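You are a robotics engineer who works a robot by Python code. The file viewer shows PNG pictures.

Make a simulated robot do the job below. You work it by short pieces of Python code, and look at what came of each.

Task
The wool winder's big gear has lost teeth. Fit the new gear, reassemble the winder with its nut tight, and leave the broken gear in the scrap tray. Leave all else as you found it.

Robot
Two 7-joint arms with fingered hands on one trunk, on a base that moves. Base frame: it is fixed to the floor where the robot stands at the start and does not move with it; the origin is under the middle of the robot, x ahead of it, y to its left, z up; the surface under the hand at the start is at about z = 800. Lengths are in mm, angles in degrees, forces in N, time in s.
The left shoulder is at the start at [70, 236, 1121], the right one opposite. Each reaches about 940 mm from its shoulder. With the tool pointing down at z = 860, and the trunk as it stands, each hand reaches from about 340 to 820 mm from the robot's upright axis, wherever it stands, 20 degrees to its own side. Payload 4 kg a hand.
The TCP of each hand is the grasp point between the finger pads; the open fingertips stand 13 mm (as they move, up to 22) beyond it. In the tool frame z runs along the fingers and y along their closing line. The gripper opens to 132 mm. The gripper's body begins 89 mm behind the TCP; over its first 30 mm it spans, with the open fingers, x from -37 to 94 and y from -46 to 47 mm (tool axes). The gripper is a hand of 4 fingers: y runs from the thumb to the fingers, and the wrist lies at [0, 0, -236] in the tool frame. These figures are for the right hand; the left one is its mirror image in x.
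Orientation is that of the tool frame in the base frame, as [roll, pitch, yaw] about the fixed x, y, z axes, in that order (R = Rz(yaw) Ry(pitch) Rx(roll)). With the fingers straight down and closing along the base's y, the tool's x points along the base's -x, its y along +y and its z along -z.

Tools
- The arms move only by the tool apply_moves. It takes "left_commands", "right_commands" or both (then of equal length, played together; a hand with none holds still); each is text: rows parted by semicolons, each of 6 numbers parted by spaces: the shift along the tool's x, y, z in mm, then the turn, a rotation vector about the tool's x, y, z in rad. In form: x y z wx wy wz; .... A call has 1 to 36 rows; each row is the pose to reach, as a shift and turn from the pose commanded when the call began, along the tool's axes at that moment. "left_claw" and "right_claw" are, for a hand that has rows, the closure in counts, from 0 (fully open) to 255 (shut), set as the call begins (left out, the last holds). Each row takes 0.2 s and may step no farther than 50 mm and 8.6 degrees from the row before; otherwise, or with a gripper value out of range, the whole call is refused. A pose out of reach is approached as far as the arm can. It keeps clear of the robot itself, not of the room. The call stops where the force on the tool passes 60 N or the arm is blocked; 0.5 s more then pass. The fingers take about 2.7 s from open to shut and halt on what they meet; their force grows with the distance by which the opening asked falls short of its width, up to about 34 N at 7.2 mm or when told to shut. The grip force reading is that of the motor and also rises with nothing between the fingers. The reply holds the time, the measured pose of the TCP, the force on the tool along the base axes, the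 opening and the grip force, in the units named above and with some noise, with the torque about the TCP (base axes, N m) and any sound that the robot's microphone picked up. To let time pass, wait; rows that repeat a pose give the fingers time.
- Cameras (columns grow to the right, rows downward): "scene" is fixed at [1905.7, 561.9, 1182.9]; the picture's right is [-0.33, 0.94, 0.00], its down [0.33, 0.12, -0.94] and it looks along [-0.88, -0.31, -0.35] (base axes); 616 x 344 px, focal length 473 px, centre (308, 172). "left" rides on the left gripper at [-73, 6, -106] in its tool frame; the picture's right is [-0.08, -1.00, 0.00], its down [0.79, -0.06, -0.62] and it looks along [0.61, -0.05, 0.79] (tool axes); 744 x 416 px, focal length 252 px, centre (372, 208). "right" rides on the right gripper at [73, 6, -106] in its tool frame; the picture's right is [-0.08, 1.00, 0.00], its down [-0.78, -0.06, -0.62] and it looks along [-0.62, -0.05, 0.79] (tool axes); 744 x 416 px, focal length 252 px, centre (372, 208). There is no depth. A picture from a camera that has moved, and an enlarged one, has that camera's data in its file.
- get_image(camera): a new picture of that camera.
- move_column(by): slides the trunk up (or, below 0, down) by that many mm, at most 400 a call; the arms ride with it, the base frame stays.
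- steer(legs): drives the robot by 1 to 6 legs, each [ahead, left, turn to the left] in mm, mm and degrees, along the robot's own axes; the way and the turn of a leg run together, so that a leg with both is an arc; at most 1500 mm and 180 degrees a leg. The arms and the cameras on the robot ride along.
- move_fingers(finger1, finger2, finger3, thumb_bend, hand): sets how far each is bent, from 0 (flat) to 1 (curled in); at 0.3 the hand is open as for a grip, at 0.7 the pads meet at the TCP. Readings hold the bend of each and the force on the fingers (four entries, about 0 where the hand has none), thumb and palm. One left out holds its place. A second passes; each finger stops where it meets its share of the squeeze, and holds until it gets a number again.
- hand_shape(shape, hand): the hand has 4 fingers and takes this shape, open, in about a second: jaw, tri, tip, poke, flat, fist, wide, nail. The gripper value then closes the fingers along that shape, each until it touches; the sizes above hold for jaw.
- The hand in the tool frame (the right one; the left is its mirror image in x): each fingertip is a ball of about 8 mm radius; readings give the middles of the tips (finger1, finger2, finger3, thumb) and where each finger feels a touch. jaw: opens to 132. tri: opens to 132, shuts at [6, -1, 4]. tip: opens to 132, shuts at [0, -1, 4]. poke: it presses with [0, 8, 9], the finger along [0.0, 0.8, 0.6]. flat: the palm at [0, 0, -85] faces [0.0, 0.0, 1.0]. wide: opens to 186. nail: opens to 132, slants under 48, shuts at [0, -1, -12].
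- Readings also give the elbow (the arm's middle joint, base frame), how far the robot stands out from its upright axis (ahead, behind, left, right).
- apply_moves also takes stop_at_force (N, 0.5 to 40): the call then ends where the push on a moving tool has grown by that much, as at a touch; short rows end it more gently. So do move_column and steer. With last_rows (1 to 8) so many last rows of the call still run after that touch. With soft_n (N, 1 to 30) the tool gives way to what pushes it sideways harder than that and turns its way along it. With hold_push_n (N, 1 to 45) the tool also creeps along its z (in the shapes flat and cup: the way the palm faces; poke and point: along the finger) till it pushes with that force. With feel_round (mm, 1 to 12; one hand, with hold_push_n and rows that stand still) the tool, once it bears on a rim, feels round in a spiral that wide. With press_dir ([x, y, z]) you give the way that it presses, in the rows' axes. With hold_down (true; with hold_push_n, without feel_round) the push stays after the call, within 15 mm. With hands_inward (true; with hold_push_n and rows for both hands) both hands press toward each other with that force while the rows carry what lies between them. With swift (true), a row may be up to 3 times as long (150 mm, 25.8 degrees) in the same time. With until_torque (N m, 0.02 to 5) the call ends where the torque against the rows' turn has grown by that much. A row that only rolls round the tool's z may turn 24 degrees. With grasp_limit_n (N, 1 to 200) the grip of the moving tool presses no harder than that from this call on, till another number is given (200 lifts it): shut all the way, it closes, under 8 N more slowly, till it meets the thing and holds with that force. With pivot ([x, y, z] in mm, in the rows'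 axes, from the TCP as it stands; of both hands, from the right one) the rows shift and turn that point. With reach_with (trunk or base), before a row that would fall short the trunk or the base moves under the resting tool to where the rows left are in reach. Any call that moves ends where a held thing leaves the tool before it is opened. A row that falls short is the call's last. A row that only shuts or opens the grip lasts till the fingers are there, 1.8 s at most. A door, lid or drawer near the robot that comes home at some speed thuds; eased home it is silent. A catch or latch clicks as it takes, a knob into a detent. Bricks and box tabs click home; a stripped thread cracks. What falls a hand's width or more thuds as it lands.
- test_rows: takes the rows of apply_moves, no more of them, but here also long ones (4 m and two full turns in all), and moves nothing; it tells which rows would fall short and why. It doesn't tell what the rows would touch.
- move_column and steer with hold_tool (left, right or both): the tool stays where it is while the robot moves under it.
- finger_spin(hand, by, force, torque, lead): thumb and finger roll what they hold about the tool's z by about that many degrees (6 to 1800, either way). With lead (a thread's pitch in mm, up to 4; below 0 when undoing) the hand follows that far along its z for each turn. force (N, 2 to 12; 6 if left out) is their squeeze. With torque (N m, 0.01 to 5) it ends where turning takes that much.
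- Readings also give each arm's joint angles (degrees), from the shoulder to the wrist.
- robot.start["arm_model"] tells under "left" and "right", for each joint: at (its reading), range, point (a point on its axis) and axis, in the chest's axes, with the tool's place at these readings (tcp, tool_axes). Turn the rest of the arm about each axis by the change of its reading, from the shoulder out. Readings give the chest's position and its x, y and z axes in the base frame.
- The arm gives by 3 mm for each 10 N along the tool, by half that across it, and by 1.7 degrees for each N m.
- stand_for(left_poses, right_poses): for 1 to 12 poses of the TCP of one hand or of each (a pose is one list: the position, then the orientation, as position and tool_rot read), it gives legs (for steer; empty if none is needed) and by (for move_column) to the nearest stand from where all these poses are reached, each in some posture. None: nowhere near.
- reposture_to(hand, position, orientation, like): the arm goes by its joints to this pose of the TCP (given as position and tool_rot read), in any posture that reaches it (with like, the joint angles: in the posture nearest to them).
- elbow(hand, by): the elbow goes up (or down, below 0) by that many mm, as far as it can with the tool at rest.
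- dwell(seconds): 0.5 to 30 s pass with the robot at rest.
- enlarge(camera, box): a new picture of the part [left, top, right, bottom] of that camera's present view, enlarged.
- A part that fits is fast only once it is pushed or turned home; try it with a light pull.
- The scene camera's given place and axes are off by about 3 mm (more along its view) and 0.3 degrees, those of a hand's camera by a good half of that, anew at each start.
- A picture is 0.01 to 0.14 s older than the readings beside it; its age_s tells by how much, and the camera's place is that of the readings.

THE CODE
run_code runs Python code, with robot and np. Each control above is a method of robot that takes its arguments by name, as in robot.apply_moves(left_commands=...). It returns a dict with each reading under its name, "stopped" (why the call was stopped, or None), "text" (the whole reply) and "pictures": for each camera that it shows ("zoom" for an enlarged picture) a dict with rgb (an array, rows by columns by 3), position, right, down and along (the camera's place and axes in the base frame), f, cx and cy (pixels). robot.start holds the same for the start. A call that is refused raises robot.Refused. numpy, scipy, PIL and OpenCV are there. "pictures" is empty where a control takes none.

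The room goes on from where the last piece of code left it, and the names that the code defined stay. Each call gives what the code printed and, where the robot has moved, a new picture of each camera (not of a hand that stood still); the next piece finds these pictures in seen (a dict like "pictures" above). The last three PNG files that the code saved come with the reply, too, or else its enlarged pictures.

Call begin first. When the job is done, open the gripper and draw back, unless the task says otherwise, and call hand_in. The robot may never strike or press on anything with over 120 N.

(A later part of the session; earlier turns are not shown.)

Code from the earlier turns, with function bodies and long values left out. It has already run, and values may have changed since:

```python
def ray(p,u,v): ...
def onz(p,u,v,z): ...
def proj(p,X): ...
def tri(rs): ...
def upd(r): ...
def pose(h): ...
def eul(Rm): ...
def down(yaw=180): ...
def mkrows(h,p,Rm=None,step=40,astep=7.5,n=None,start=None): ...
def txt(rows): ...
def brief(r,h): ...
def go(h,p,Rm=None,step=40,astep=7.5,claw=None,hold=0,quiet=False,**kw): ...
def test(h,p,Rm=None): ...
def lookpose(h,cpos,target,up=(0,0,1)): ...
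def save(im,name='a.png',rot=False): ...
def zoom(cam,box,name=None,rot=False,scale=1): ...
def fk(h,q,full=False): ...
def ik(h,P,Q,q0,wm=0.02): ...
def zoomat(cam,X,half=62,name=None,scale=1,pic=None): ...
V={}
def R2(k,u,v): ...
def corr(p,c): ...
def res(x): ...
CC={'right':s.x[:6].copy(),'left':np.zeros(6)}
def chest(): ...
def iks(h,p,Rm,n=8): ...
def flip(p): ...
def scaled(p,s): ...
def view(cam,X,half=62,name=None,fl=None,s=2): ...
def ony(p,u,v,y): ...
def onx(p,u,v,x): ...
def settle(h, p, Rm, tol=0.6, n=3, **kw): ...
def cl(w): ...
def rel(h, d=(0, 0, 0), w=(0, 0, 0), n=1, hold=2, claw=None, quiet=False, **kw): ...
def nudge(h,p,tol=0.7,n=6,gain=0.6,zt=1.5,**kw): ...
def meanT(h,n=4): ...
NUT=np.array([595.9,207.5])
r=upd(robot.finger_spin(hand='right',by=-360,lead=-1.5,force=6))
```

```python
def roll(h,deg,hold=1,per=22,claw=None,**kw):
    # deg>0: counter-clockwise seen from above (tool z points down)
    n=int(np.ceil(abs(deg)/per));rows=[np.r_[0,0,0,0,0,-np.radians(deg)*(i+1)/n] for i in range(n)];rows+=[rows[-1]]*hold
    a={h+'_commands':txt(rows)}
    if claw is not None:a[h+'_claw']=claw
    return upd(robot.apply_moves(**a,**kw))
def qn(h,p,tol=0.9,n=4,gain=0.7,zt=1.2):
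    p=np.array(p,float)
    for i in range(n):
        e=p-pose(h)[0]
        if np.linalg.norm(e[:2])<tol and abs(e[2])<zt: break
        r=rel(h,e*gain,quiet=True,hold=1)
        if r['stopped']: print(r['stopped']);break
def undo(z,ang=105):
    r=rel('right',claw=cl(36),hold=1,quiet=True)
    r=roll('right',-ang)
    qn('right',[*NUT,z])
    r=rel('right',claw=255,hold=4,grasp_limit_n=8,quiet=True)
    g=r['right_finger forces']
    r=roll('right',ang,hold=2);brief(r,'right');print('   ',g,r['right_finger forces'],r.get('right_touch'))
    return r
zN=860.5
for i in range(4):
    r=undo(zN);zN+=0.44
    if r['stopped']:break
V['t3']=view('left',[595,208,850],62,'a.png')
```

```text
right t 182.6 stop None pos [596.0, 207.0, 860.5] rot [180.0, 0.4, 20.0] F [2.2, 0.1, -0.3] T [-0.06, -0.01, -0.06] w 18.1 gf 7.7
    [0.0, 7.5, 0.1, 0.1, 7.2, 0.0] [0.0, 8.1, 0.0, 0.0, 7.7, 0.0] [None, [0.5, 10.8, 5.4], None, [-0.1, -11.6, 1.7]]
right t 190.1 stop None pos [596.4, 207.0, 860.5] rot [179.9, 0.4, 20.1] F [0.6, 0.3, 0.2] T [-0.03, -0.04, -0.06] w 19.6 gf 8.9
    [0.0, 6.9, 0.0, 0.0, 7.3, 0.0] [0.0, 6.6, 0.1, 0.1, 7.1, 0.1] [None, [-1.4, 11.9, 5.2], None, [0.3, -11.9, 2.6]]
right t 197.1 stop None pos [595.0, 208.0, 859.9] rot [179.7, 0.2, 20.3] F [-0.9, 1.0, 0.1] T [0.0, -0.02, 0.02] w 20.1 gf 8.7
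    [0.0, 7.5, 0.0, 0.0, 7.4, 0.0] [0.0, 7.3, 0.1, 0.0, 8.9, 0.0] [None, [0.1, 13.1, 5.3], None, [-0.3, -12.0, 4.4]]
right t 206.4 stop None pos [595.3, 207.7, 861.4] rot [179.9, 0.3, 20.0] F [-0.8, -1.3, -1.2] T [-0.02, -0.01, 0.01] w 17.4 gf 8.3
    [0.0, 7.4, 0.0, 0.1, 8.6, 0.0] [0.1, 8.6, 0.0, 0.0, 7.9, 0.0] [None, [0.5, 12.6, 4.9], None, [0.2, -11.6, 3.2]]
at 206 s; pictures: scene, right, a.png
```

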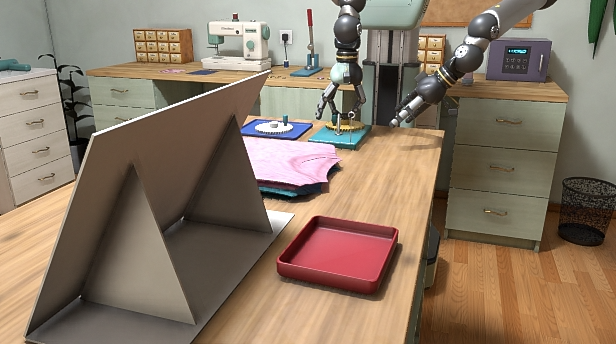

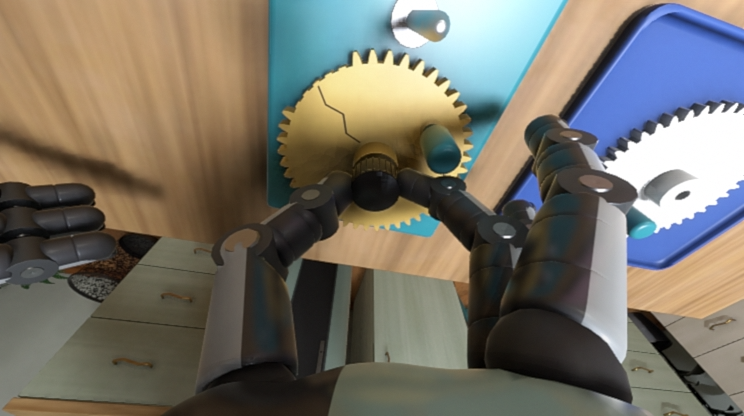

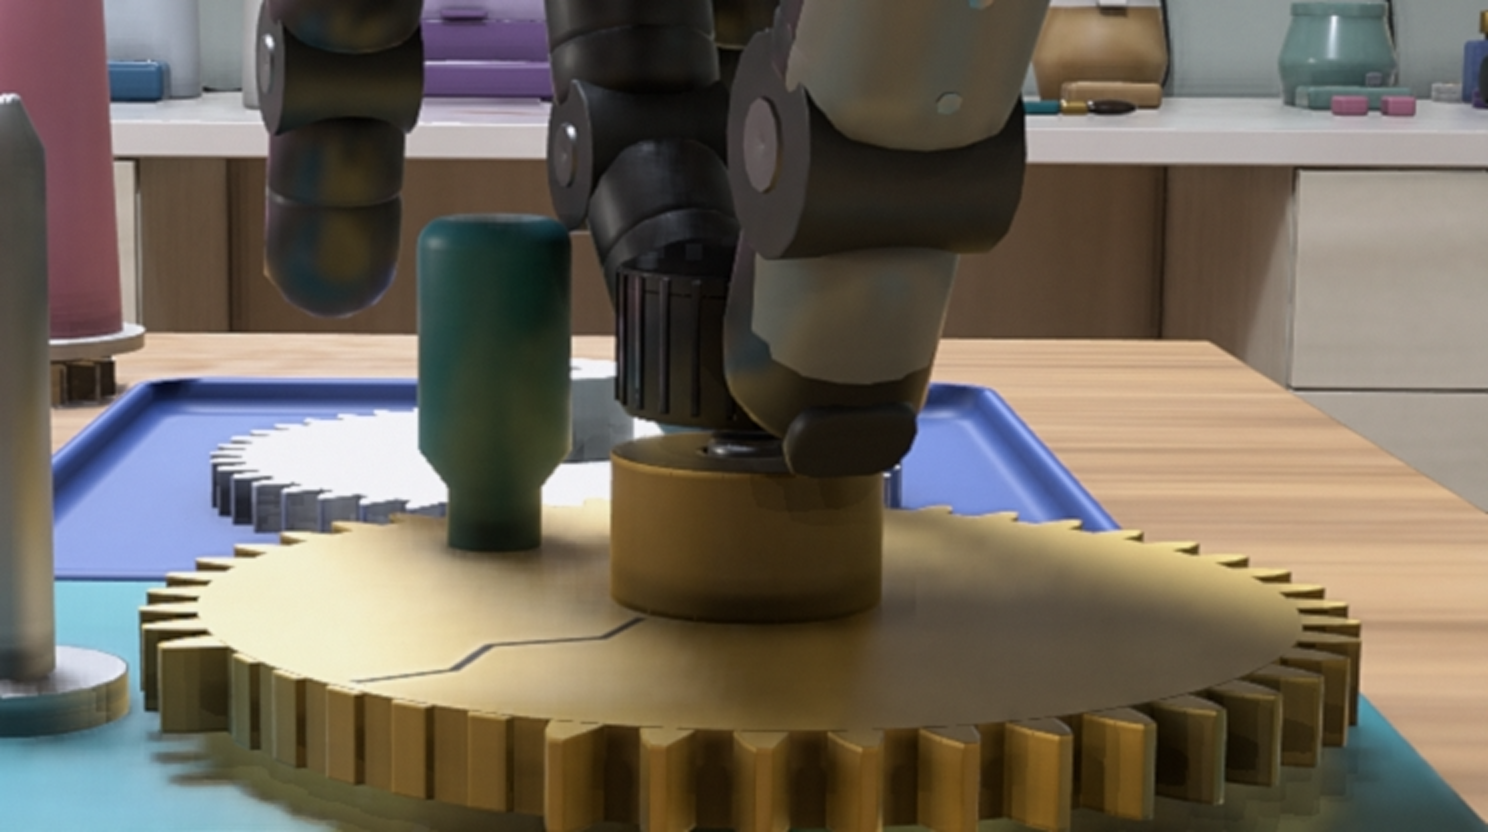

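```python
def pulltest(d=5,f=2.5):
    z0=pose('right')[0][2]
    r=rel('right',(0,0,d),n=d,hold=2,stop_at_force=f,quiet=True)
    print('   pull',bool(r['stopped']),round(r['right_position'][2]-z0,1),r['right_contact_force'],r.get('right_mean force'))
    return not r['stopped']
free=pulltest();nst=4
zN=862
while not free and nst<10:
    r=undo(zN);zN+=0.365;nst+=1
    if r['stopped']:break
    free=pulltest()
print(free,nst)
V['t3']=view('left',[595,208,850],62,'a.png')
```

```text
pull True 0.1 [-2.0, -0.5, -0.4] None
right t 214.8 stop None pos [595.3, 206.7, 862.8] rot [179.8, 0.1, 20.0] F [-2.2, 0.2, -0.3] T [-0.04, 0.02, -0.03] w 21.3 gf 8.0
    [0.1, 7.5, 0.0, 0.1, 6.5, 0.0] [0.1, 6.7, 0.0, 0.1, 7.9, 0.0] [None, [-1.7, 12.2, 4.4], None, [-0.1, -12.0, 1.2]]
   pull True 0.2 [-1.5, 0.0, -0.3] None
right t 223.8 stop None pos [594.6, 208.4, 861.0] rot [179.8, 0.6, 20.0] F [-2.7, 1.0, 0.5] T [-0.01, 0.02, -0.02] w 20.2 gf 8.5
    [0.1, 7.6, 0.1, 0.0, 6.9, 0.0] [0.0, 6.2, 0.0, 0.1, 8.0, 0.0] [None, [-0.3, 12.0, 5.6], None, [0.5, -11.9, 2.4]]
   pull True 0.3 [-2.6, 1.4, 0.4] None
right t 234.0 stop None pos [595.0, 207.0, 862.9] rot [180.0, 0.1, 20.4] F [-2.6, 0.8, -0.5] T [-0.02, 0.05, 0.01] w 21.0 gf 7.8
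    [0.0, 6.9, 0.0, 0.0, 6.4, 0.0] [0.0, 6.7, 0.0, 0.0, 7.6, 0.0] [None, [0.8, 11.9, 5.0], None, [-2.1, -12.0, 3.0]]
   pull True 0.4 [-1.1, -1.4, 0.0] None
right t 242.5 stop None pos [595.5, 207.0, 862.3] rot [180.0, 0.3, 20.0] F [-1.6, -1.6, 0.6] T [-0.04, 0.0, 0.0] w 19.5 gf 8.4
    [0.0, 7.6, 0.1, 0.0, 6.1, 0.0] [0.0, 7.6, 0.1, 0.0, 6.6, 0.0] [None, [-0.1, 12.0, 4.6], None, [0.4, -11.3, 1.8]]
   pull True 0.2 [-1.0, 0.5, -0.1] None
right t 250.7 stop None pos [596.7, 208.4, 863.1] rot [179.7, 0.3, 20.1] F [-2.4, 0.9, 0.6] T [-0.01, -0.02, -0.05] w 19.5 gf 8.3
    [0.0, 6.8, 0.0, 0.0, 6.5, 0.0] [0.1, 6.1, 0.0, 0.1, 7.8, 0.0] [None, [-1.1, 12.2, 4.7], None, [0.4, -12.1, 3.9]]
   pull True 0.3 [-3.0, 0.9, -0.2] None
right t 260.5 stop None pos [595.5, 208.0, 863.0] rot [179.9, 0.3, 20.3] F [-1.6, -1.6, 0.9] T [-0.05, 0.0, -0.04] w 20.7 gf 8.3
    [0.1, 7.0, 0.0, 0.1, 7.1, 0.0] [0.0, 6.7, 0.0, 0.1, 5.4, 0.0] [None, [-1.1, 12.6, 4.9], None, [1.2, -11.6, 2.9]]
   pull True 1.7 [-0.2, -0.4, 0.6] None
False 10
at 262 s; pictures: scene, a.png
```

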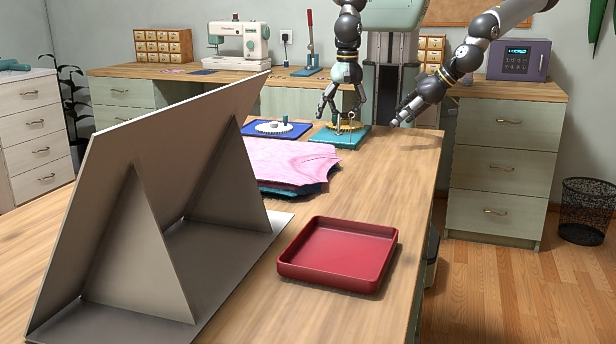

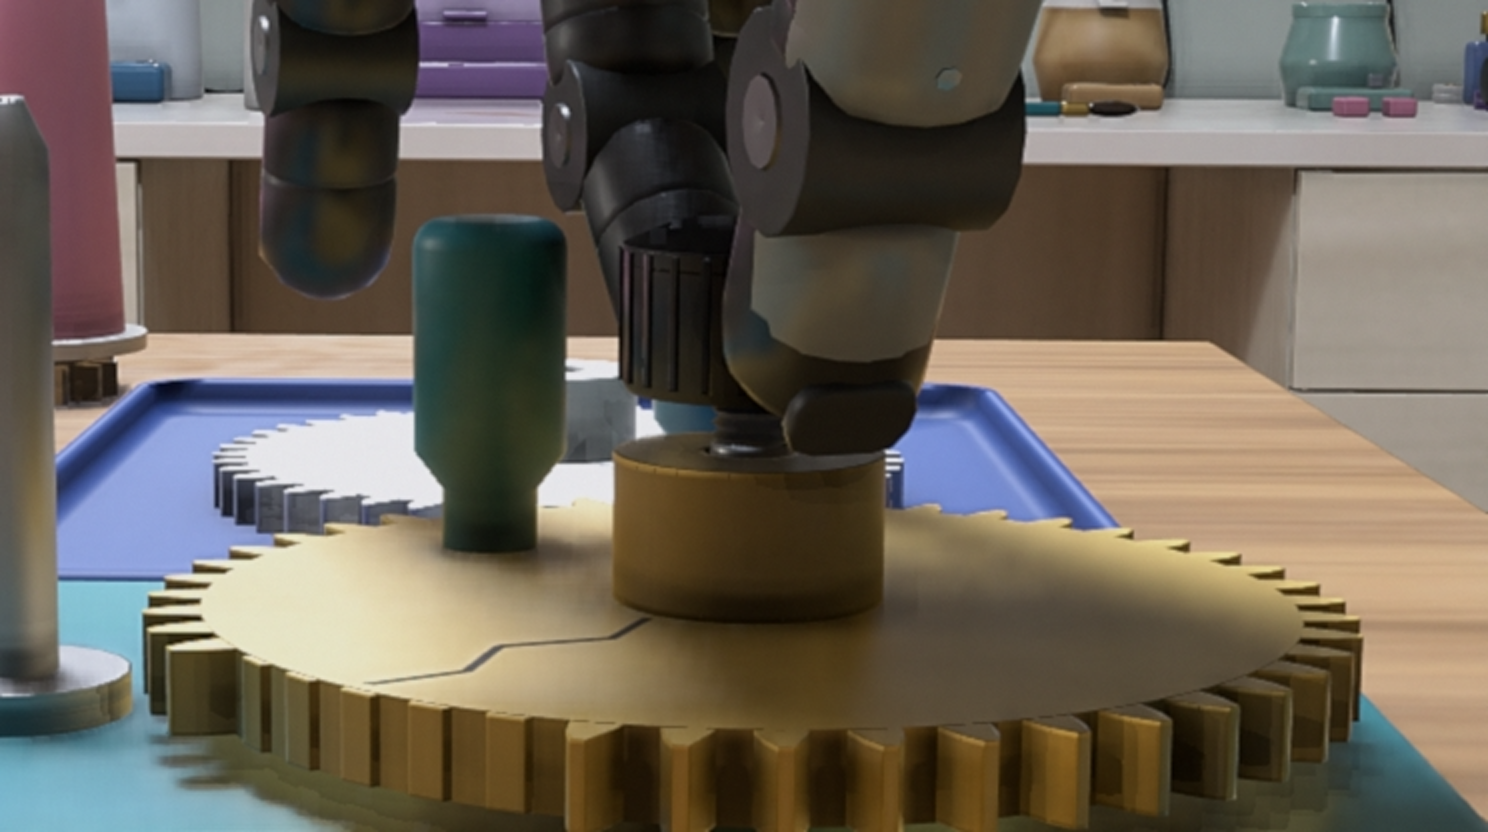

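```python
free=pulltest(5,3)
zN=864.2
while not free and nst<15:
    r=undo(zN);zN+=0.365;nst+=1
    if r['stopped']:break
    free=pulltest(5,3)
print(free,nst)
V['t3']=view('left',[595,208,855],62,'a.png')
```

```text
pull True 1.1 [-0.5, 0.2, -0.1] None
right t 271.7 stop None pos [595.1, 207.7, 863.4] rot [179.8, 0.2, 20.2] F [-1.1, -0.8, 0.7] T [-0.01, 0.02, 0.01] w 21.1 gf 8.2
    [0.0, 2.9, 0.0, 0.0, 3.8, 0.1] [0.0, 7.1, 0.0, 0.0, 6.0, 0.1] [None, [0.9, 13.3, 4.7], None, [-1.3, -12.0, 2.9]]
   pull False 4.7 [0.1, -0.5, 0.5] [0.19, -0.37, -0.27]
True 11
at 273 s; pictures: scene, right, a.png
```

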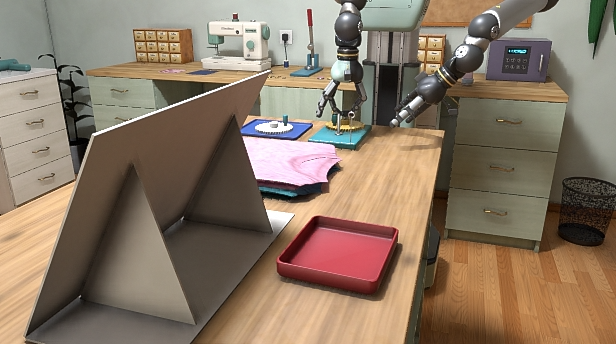

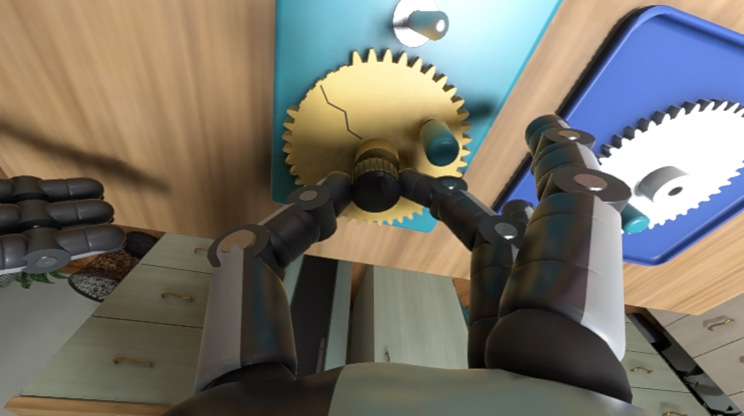

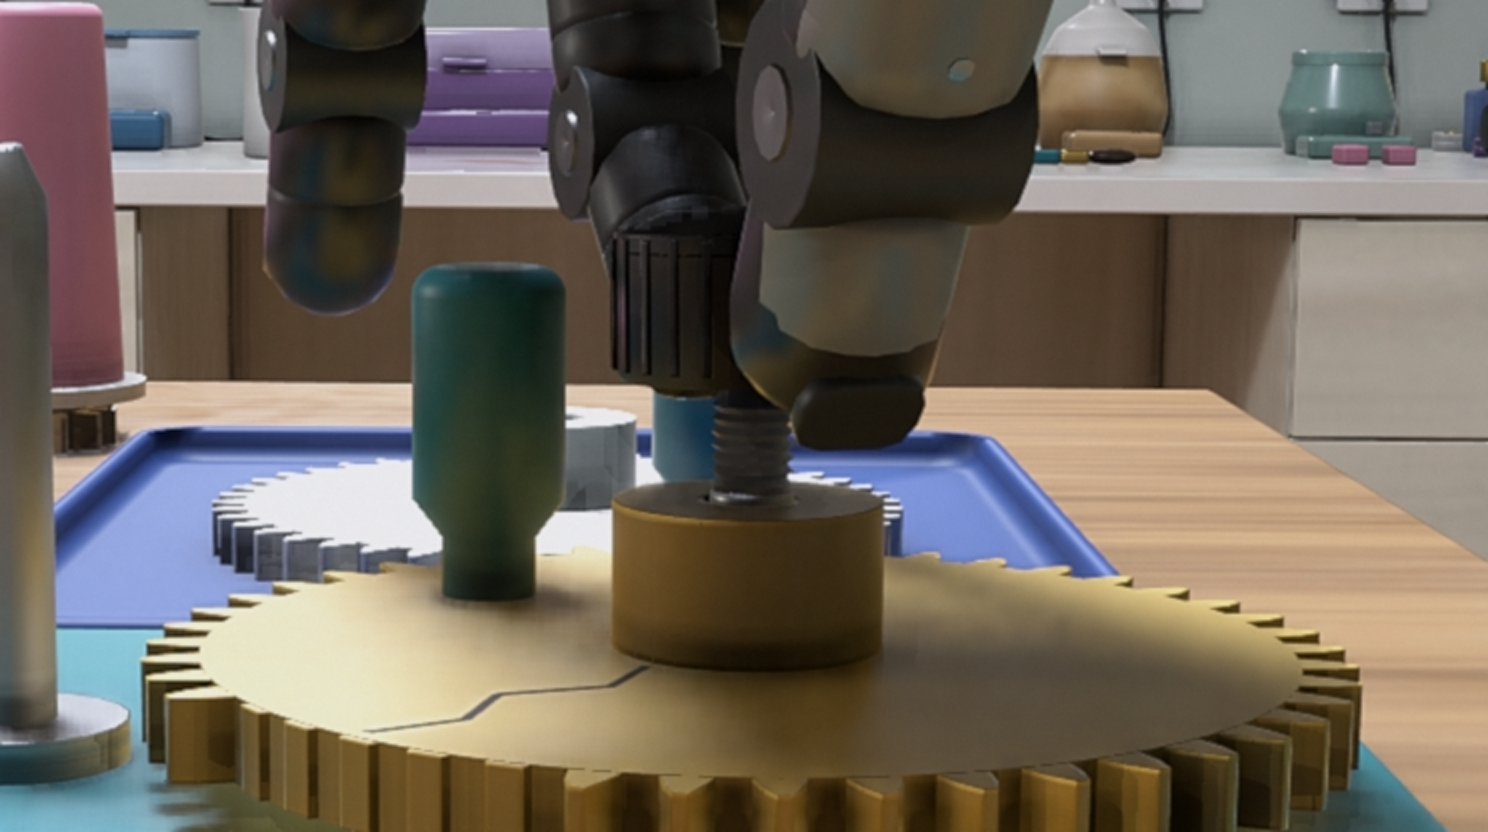

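```python
r=rel('right',(0,0,12),n=6,stop_at_force=4)
r=rel('right',(0,0,40),n=4)
r=roll('right',-110,per=15)
V['t3']=view('left',[595,208,885],100,'a.png')
r=roll('right',-90,per=15);brief(r,'right')
V['t4']=view('left',[595,208,850],62,'b.png')
V['t2']=view('right',[595,208,880],110,'c.png')
```

```text
right t 275.2 stop None pos [594.0, 207.8, 879.9] rot [179.8, 0.2, 20.1] F [0.0, 0.5, -0.1] T [-0.08, -0.01, -0.03] w 21.0 gf 7.9
right t 276.8 stop None pos [595.7, 207.9, 919.4] rot [179.8, 0.2, 20.1] F [0.1, -0.2, 0.4] T [0.01, -0.01, 0.0] w 20.5 gf 7.9
right t 280.9 stop None pos [595.2, 208.3, 921.7] rot [-179.9, -0.3, 179.9] F [0.4, 0.5, -0.8] T [0.01, -0.01, 0.01] w 20.2 gf 8.3
at 281 s; pictures: scene, right, a.png, b.png, c.png
```

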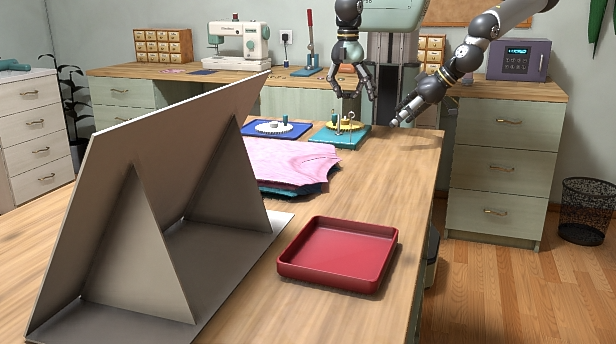

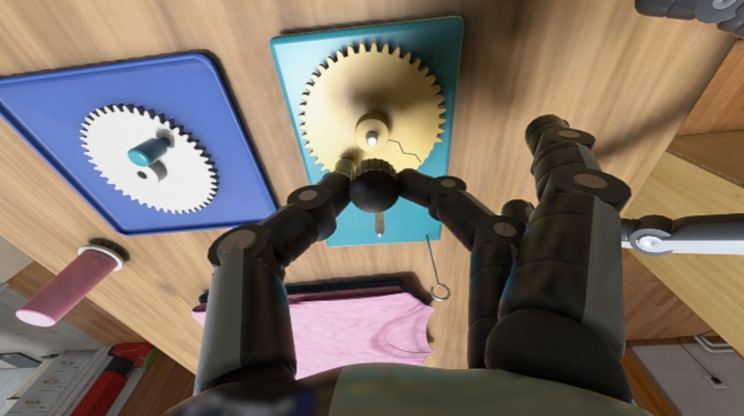

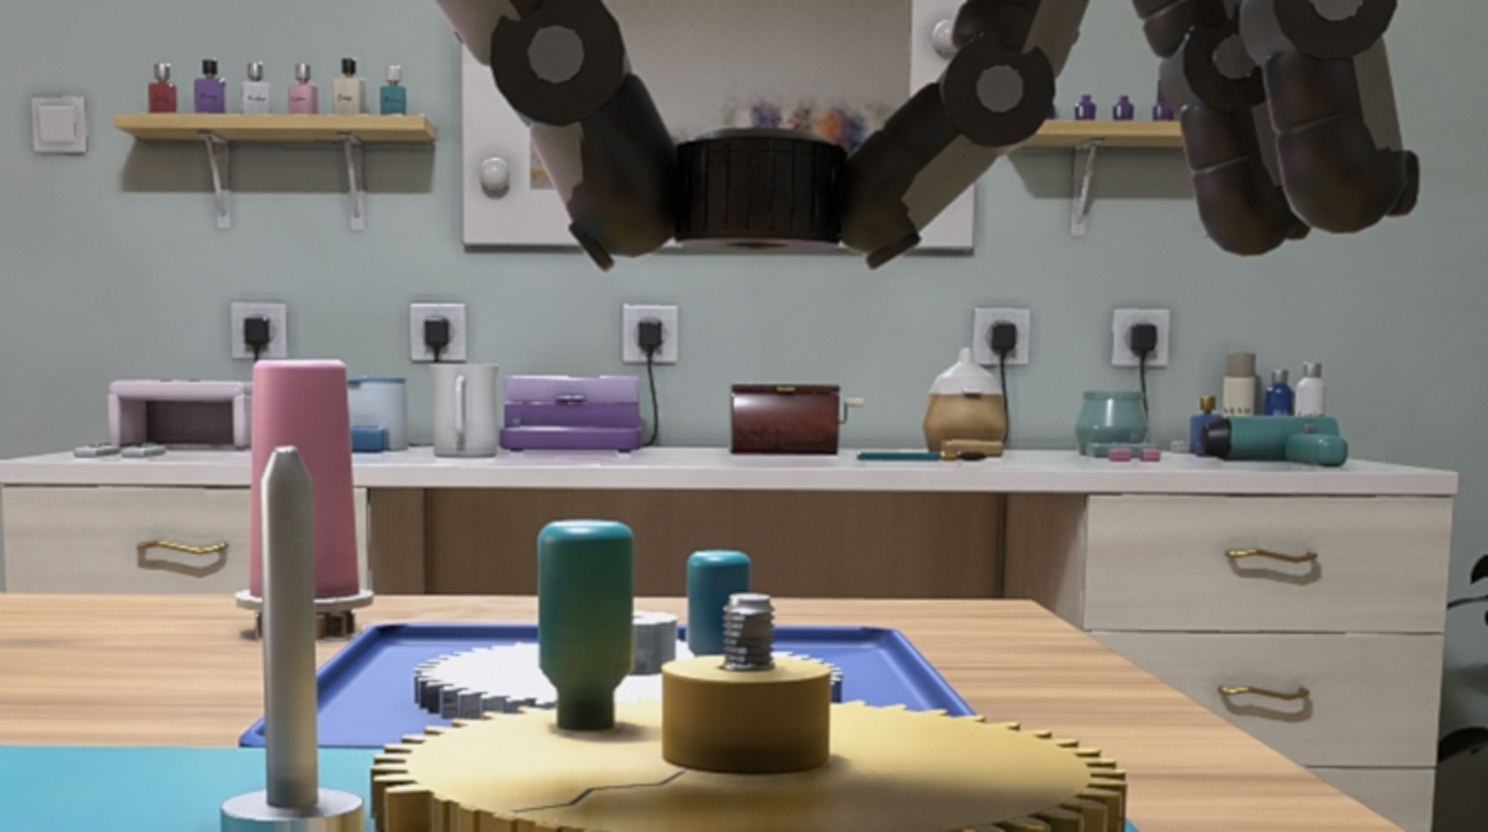

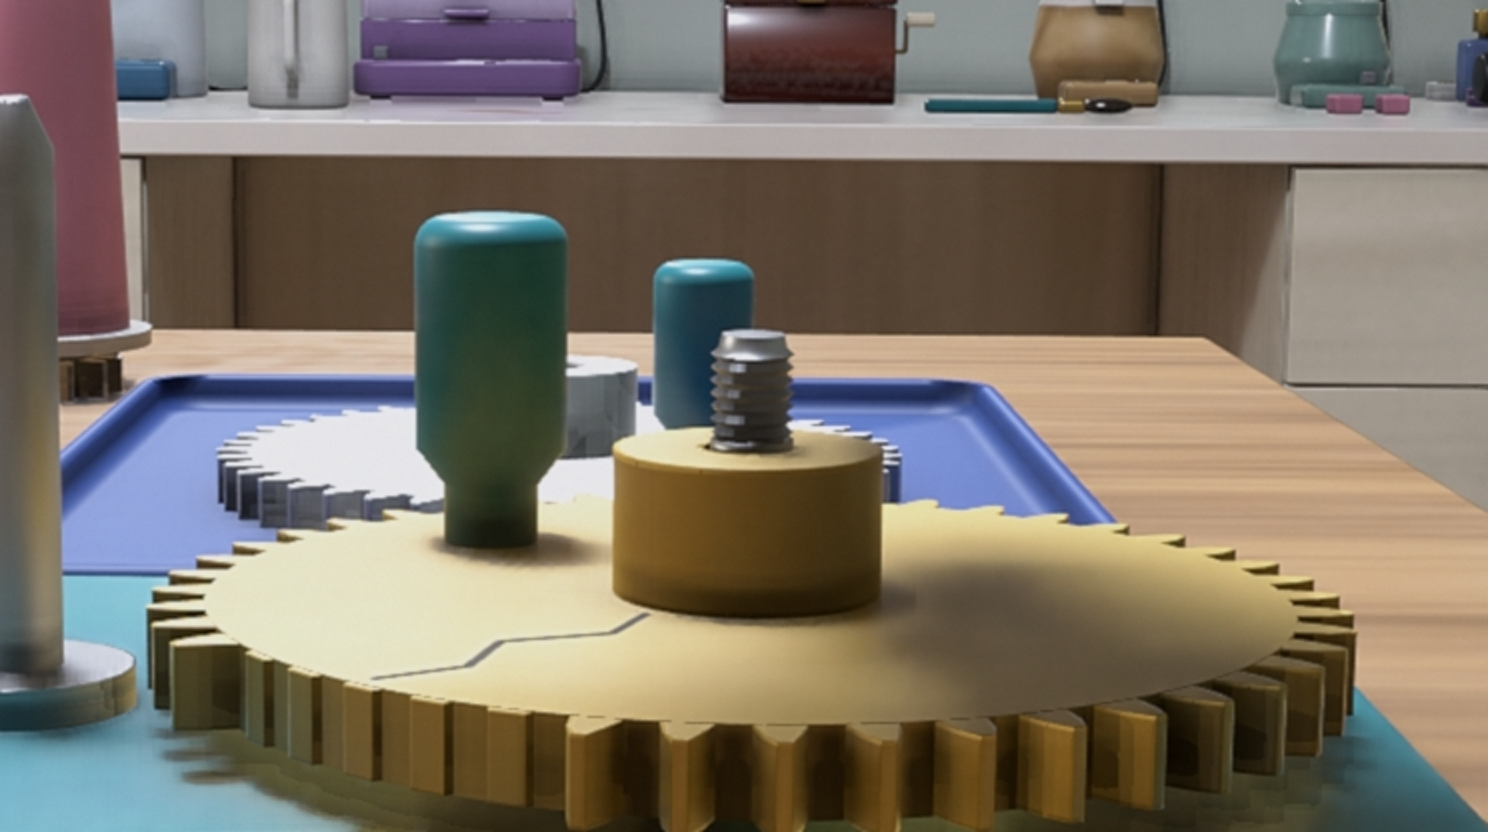

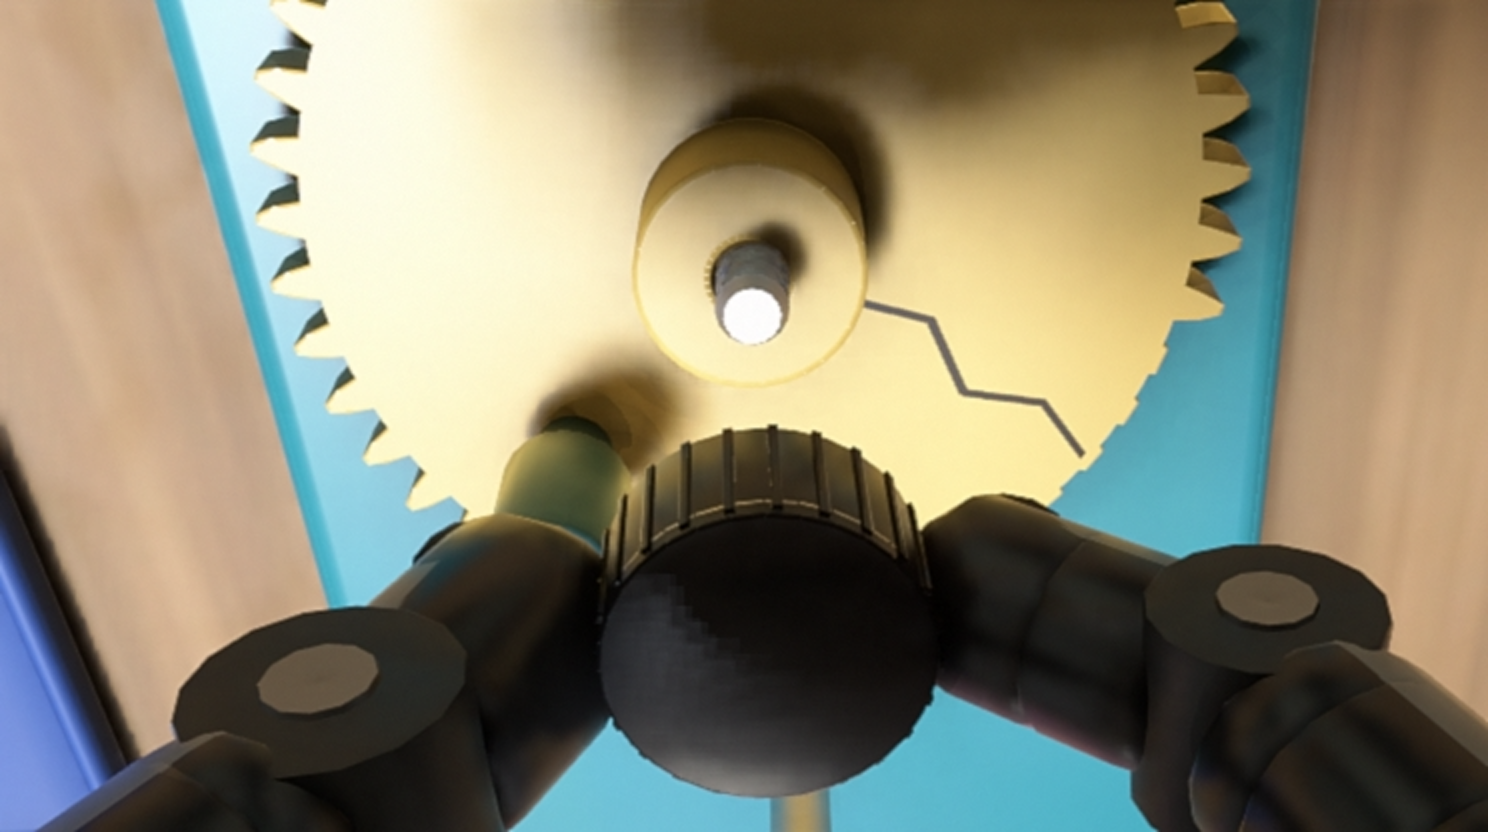

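```python
print('stud',onz(V['t2'],752,316,857),ony(V['t4'],752,335,207.6),'hub',onz(V['t2'],750,277,846),'handle',ony(V['t4'],490,225,185))
r=go('right',[600,100,930],down(180),step=30)
r=go('right',[772,-5,900],down(180),step=25,hold=2)
r=go('right',[772,-5,840],down(180),step=15,hold=2)
```

```text
stud [595.559 207.531 857.   ] [594.182 207.6   857.631] hub [595.702 207.275 846.   ] handle [620.832 185.    865.965]
right t 282.2 stop None pos [599.4, 99.1, 928.8] rot [-179.8, -0.2, -179.9] F [0.1, -0.7, -0.2] T [0.01, -0.01, 0.02] w 20.2 gf 8.0
right t 284.5 stop None pos [763.4, 2.3, 901.0] rot [179.5, 0.5, -179.8] F [-0.6, -0.8, 0.1] T [0.02, -0.02, 0.0] w 20.1 gf 8.3
right t 285.8 stop None pos [761.5, 1.4, 891.5] rot [179.7, 0.7, -179.9] F [-0.7, 0.4, 0.1] T [0.03, 0.04, -0.03] w 20.1 gf 8.1
at 286 s; pictures: scene, right
```

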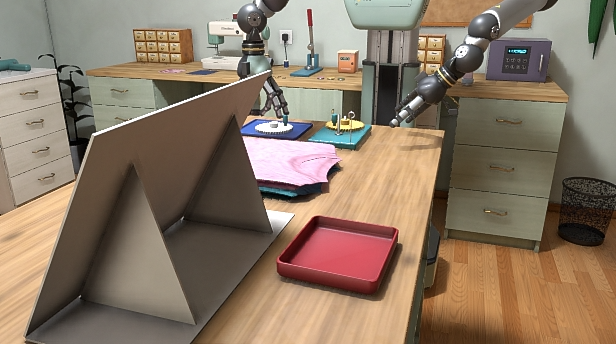

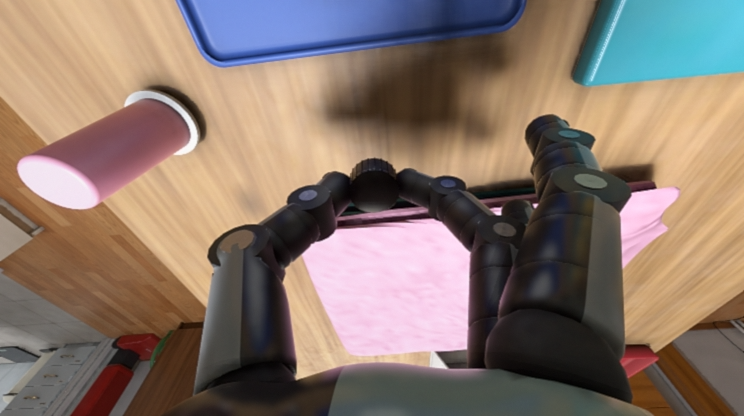

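```python
def extra(r):
    for l in r['text'].split('\n'):
        if any(k in l for k in('reach','sound','heard','short','left the','blocked','bump')): print('  !!',l)
_b=brief
def brief(r,h):
    print(h,'t',r.get('clock'),'stop',r['stopped'],'pos',r[h+'_position'],'rot',r[h+'_tool_rot'],'F',r[h+'_contact_force'],'T',r[h+'_torque'],'w',r[h+'_gripper_width'],'gf',r[h+'_gripper_force']);extra(r)
extra(r);print(r['right_joint angles'])
P=seen['right']
for uv in [(185,0),(215,65),(525,25),(575,80),(340,225),(650,183)]: print(onz(corr(P,CC['right']),*uv,803))
test('right',[745,-10,812],down(180))
test('right',[505,40,812],down(180))
test('right',[690,-70,815],down(180))
```

```text
!! right hand out of reach, approached as far as the arm can: row 1 (row 1: joint 3 at its end (1 is at the shoulder); short by 3.0 mm and 0.0 degrees)
[92.4, 0.6, -142.2, 25.3, -62.4, 46.9, 35.9]
[ 676.301 -103.957  803.   ]
[ 710.65 -102.17  803.  ]
[705.032 102.196 803.   ]
[740.462 147.306 803.   ]
[864.222 -41.124 803.   ]
[837.054 254.689 803.   ]
every row is in reach
right fingertips at the last pose, as now bent (base frame): [[722.0, 68.0, 809.0], [745.0, 6.0, 808.0], [768.0, 67.0, 809.0], [745.0, -31.0, 810.0]]
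every row is in reach
right fingertips at the last pose, as now bent (base frame): [[482.0, 118.0, 809.0], [505.0, 57.0, 808.0], [528.0, 118.0, 809.0], [505.0, 20.0, 810.0]]
every row is in reach
right fingertips at the last pose, as now bent (base frame): [[667.0, 8.0, 812.0], [690.0, -53.0, 811.0], [713.0, 8.0, 812.0], [690.0, -90.0, 813.0]]
at 286 s; pictures: scene
```

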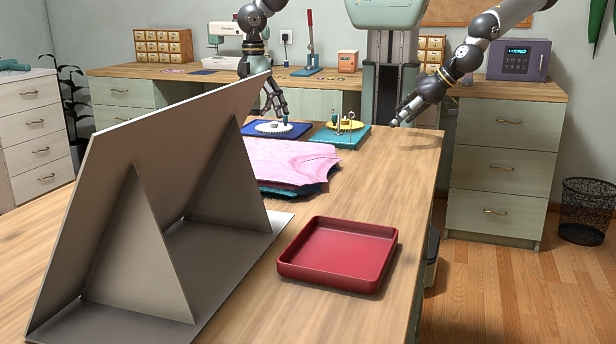

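```python
r=go('right',[748,-10,870],down(180),step=15,hold=1)
r=go('right',[749,-10,826],down(180),step=12,hold=2)
V['t2']=view('right',[748,-10,815],200,'c.png')
r=rel('right',(0,0,-18),n=18,hold=0,stop_at_force=2)
r=upd(robot.dwell(seconds=0.5));brief(r,'right');print(r.get('right_mean force'),r['right_finger forces'],r['right_fingertips'],r.get('right_touch'))
V['t3']=view('scene',[748,-10,815],52,'a.png')
```

```text
right t 286.7 stop None pos [747.6, -10.4, 869.9] rot [-180.0, -0.3, -179.9] F [0.4, -0.8, 1.1] T [0.0, 0.01, 0.01] w 20.1 gf 8.1
right t 287.9 stop None pos [748.3, -10.7, 826.3] rot [180.0, 0.1, -179.9] F [-0.1, 0.5, -0.7] T [0.01, -0.01, -0.01] w 20.1 gf 7.9
right t 291.4 stop stopped in row 15 (right hand): the force on the tool changed by as much as was asked; the commanded pose now lies on the row's line, as far along as the tool got pos [748.8, -10.1, 815.2] rot [180.0, 0.1, -180.0] F [0.1, 0.4, 0.5] T [-0.02, 0.01, 0.03] w 20.1 gf 7.8
right t 291.9 stop None pos [748.8, -10.0, 815.3] rot [180.0, 0.1, -180.0] F [0.3, 0.6, 1.6] T [-0.01, -0.01, 0.02] w 20.5 gf 7.9
[-0.09, 0.65, 1.51] [0.0, 7.9, 0.0, 0.0, 9.4, 0.0] [[23.5, 78.2, 4.2], [0.2, 15.9, 3.6], [-23.1, 77.6, 3.9], [0.1, -20.5, 3.9]] [None, [0.4, 10.8, 4.0], None, [-0.9, -14.8, 5.1]]
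at 292 s; pictures: scene, right, c.png, a.png
```

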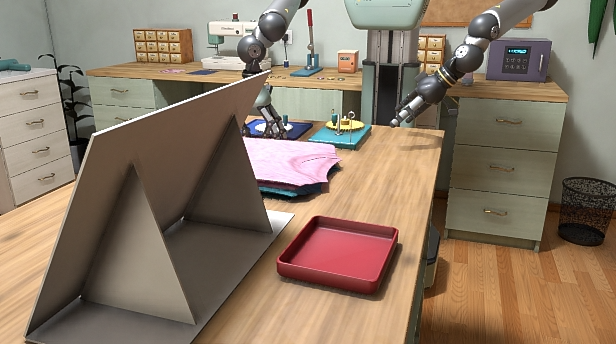

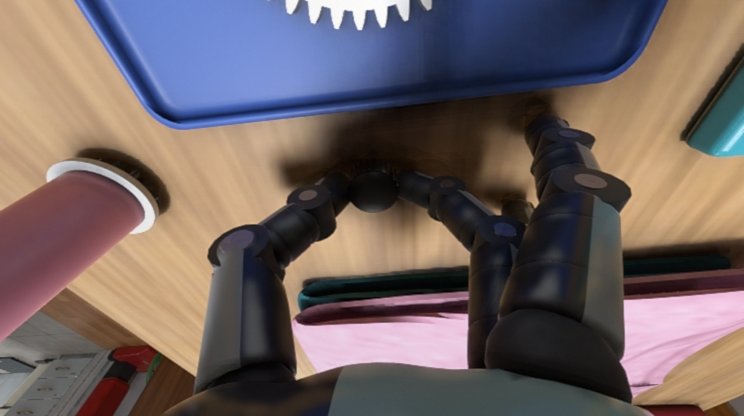

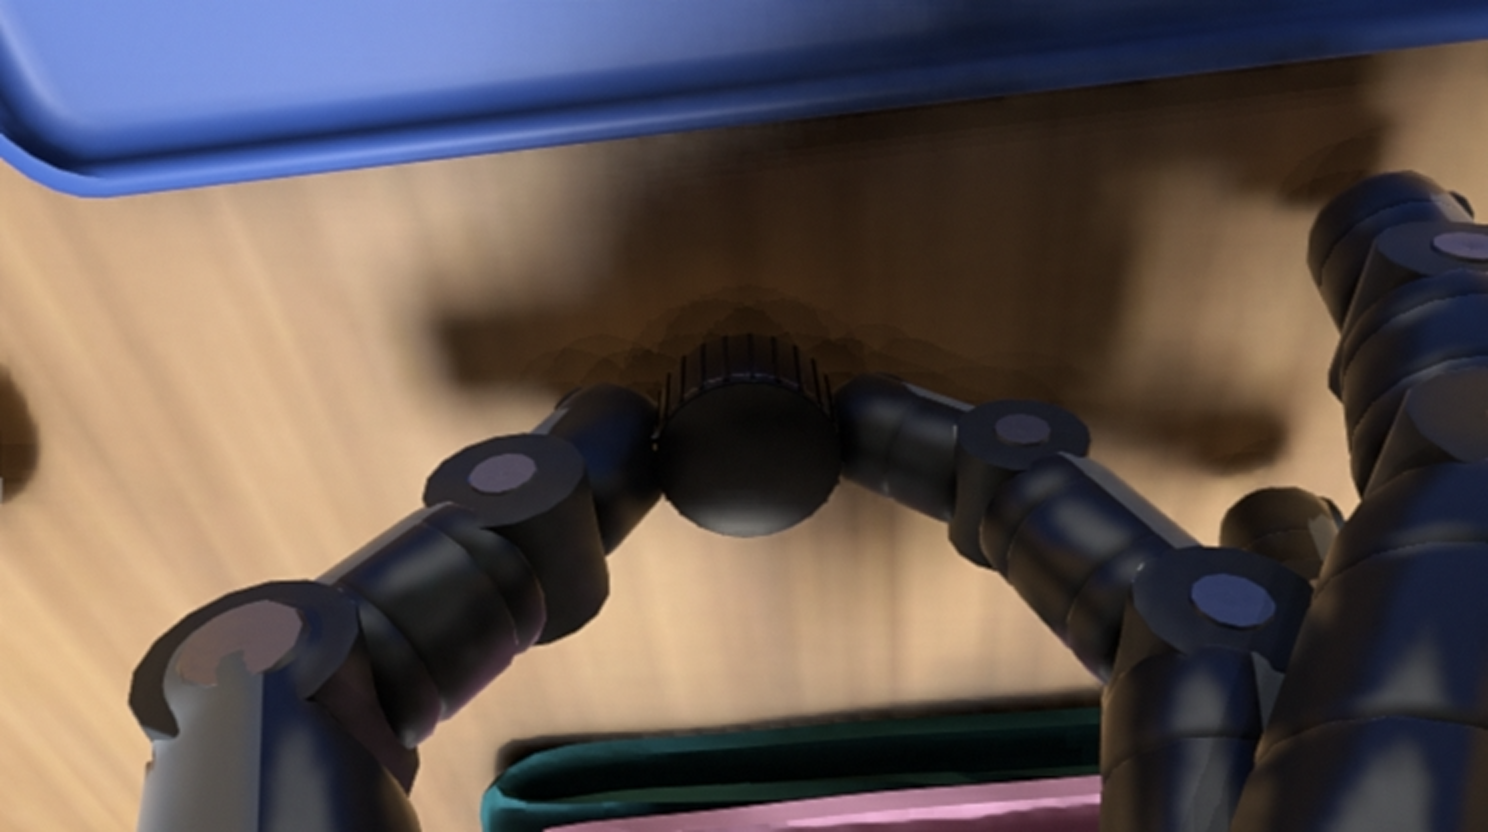

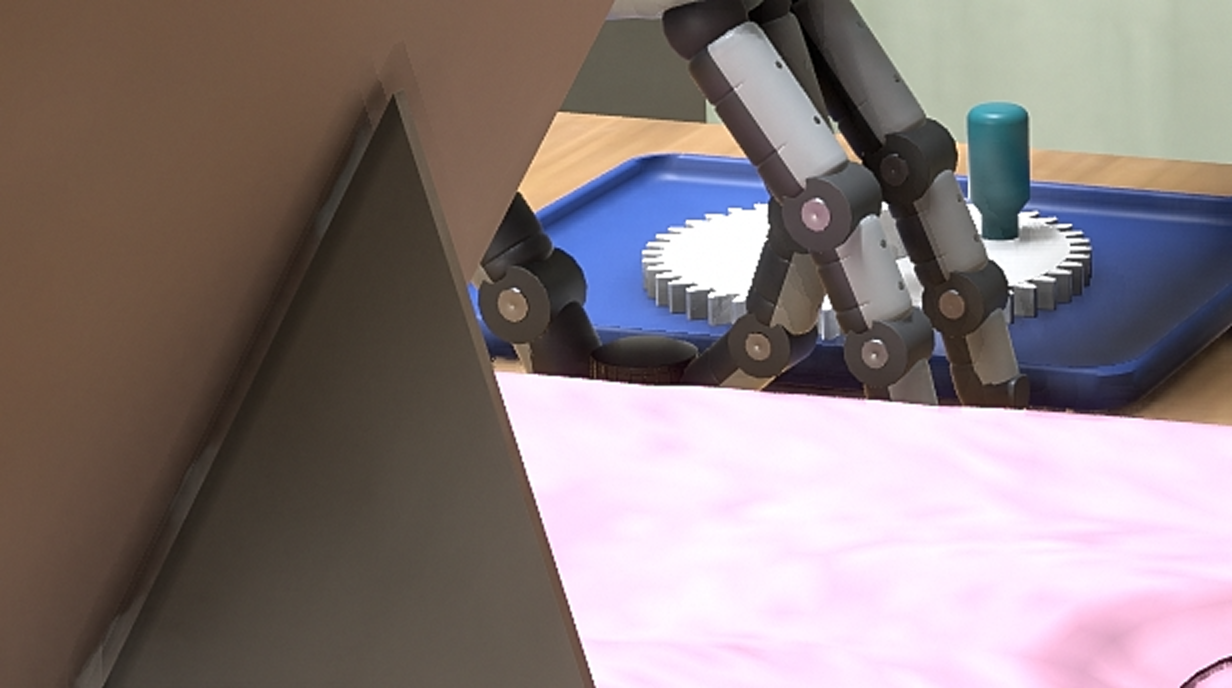

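```python
r=rel('right',claw=cl(40),hold=5)
r=rel('right',(-2,0,35),n=5)
V['nutpark']=view('right',[748,-10,810],90,'a.png')
r=go('right',[720,0,900],down(180),step=20)
```

```text
right t 294.5 stop None pos [749.8, -9.2, 815.2] rot [179.9, 0.1, -180.0] F [0.0, 0.0, 1.0] T [0.04, -0.01, 0.0] w 38.8 gf 0.1
right t 296.0 stop None pos [749.6, -10.7, 849.7] rot [180.0, 0.2, -180.0] F [-0.2, 0.7, 0.2] T [0.03, 0.0, 0.04] w 39.5 gf 0.1
right t 297.1 stop None pos [716.5, -0.7, 901.3] rot [180.0, 0.0, 179.7] F [0.5, -0.8, 0.0] T [0.03, 0.0, -0.01] w 39.5 gf 0.1
at 297 s; pictures: scene, right, a.png
```

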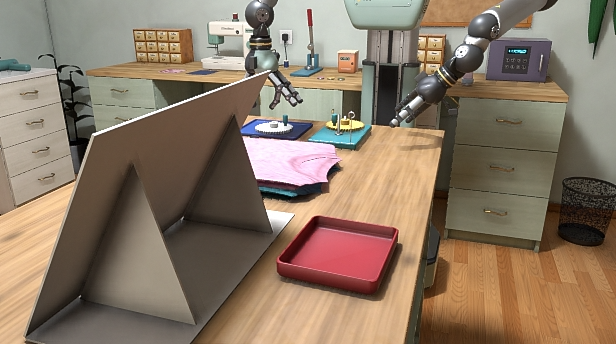

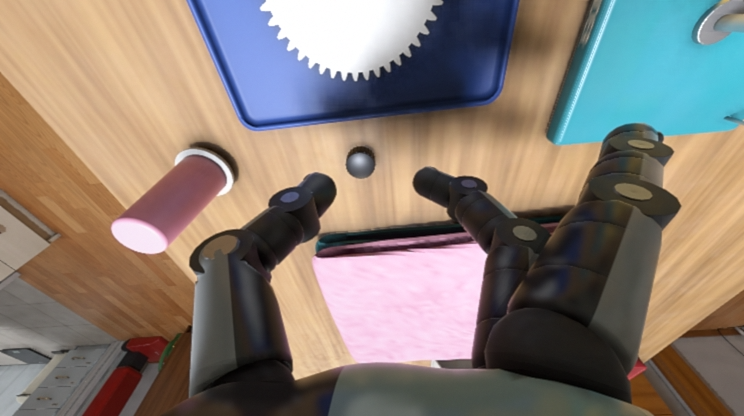

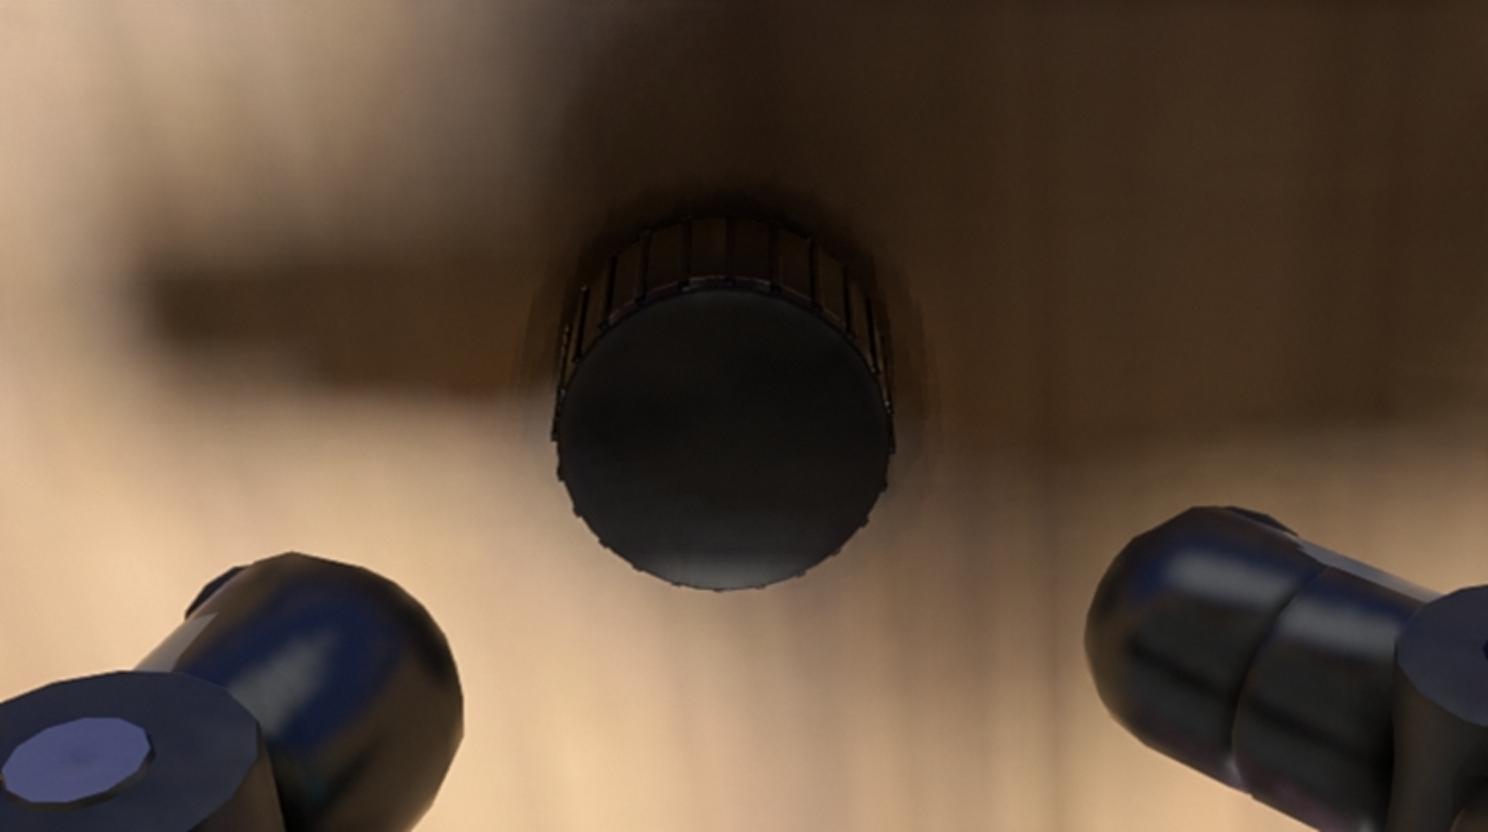

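```python
NUT_PARK=onz(V['nutpark'],724,440,814.5);print(NUT_PARK)
STUD=np.array([595.6,207.5])
r=go('right',[610,130,930],down(-110),step=30)
r=go('right',[*STUD,915],down(-42),step=30,hold=2)
r=go('right',[*STUD,875],down(-42),step=15,hold=2)
qn('right',[*STUD,875])
V['t2']=view('right',[*STUD,850],130,'b.png')
r=rel('right',(0,0,-20),n=5,hold=1,stop_at_force=3)
qn('right',[*STUD,854])
r=rel('right',(0,0,-10),n=10,hold=0,stop_at_force=2)
V['t3']=view('left',[*STUD,850],80,'a.png')
```

```text
[748.684 -12.227 814.5  ]
right t 300.2 stop None pos [610.8, 131.5, 928.6] rot [-179.9, -0.2, -109.9] F [0.3, 0.6, -0.4] T [0.0, 0.0, -0.02] w 39.5 gf 0.1
right t 302.6 stop None pos [595.7, 208.2, 916.5] rot [-179.8, 0.2, -41.8] F [0.3, -0.1, -0.3] T [-0.03, -0.03, -0.02] w 39.5 gf 0.0
right t 303.7 stop None pos [595.0, 208.1, 873.4] rot [180.0, 0.2, -41.9] F [-0.8, 1.5, 0.2] T [0.0, 0.0, -0.01] w 39.5 gf 0.1
right t 307.2 stop None pos [595.0, 205.6, 853.4] rot [-179.9, 0.2, -41.9] F [0.1, 0.7, 0.0] T [0.0, 0.05, 0.0] w 39.5 gf 0.0
right t 311.7 stop stopped in row 9 (right hand): the force on the tool changed by as much as was asked; the commanded pose now lies on the row's line, as far along as the tool got pos [594.9, 208.2, 846.3] rot [-179.9, 0.2, -41.9] F [0.4, -0.4, -0.4] T [0.03, 0.03, 0.0] w 39.6 gf 0.1
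at 312 s; pictures: scene, right, b.png, a.png
```

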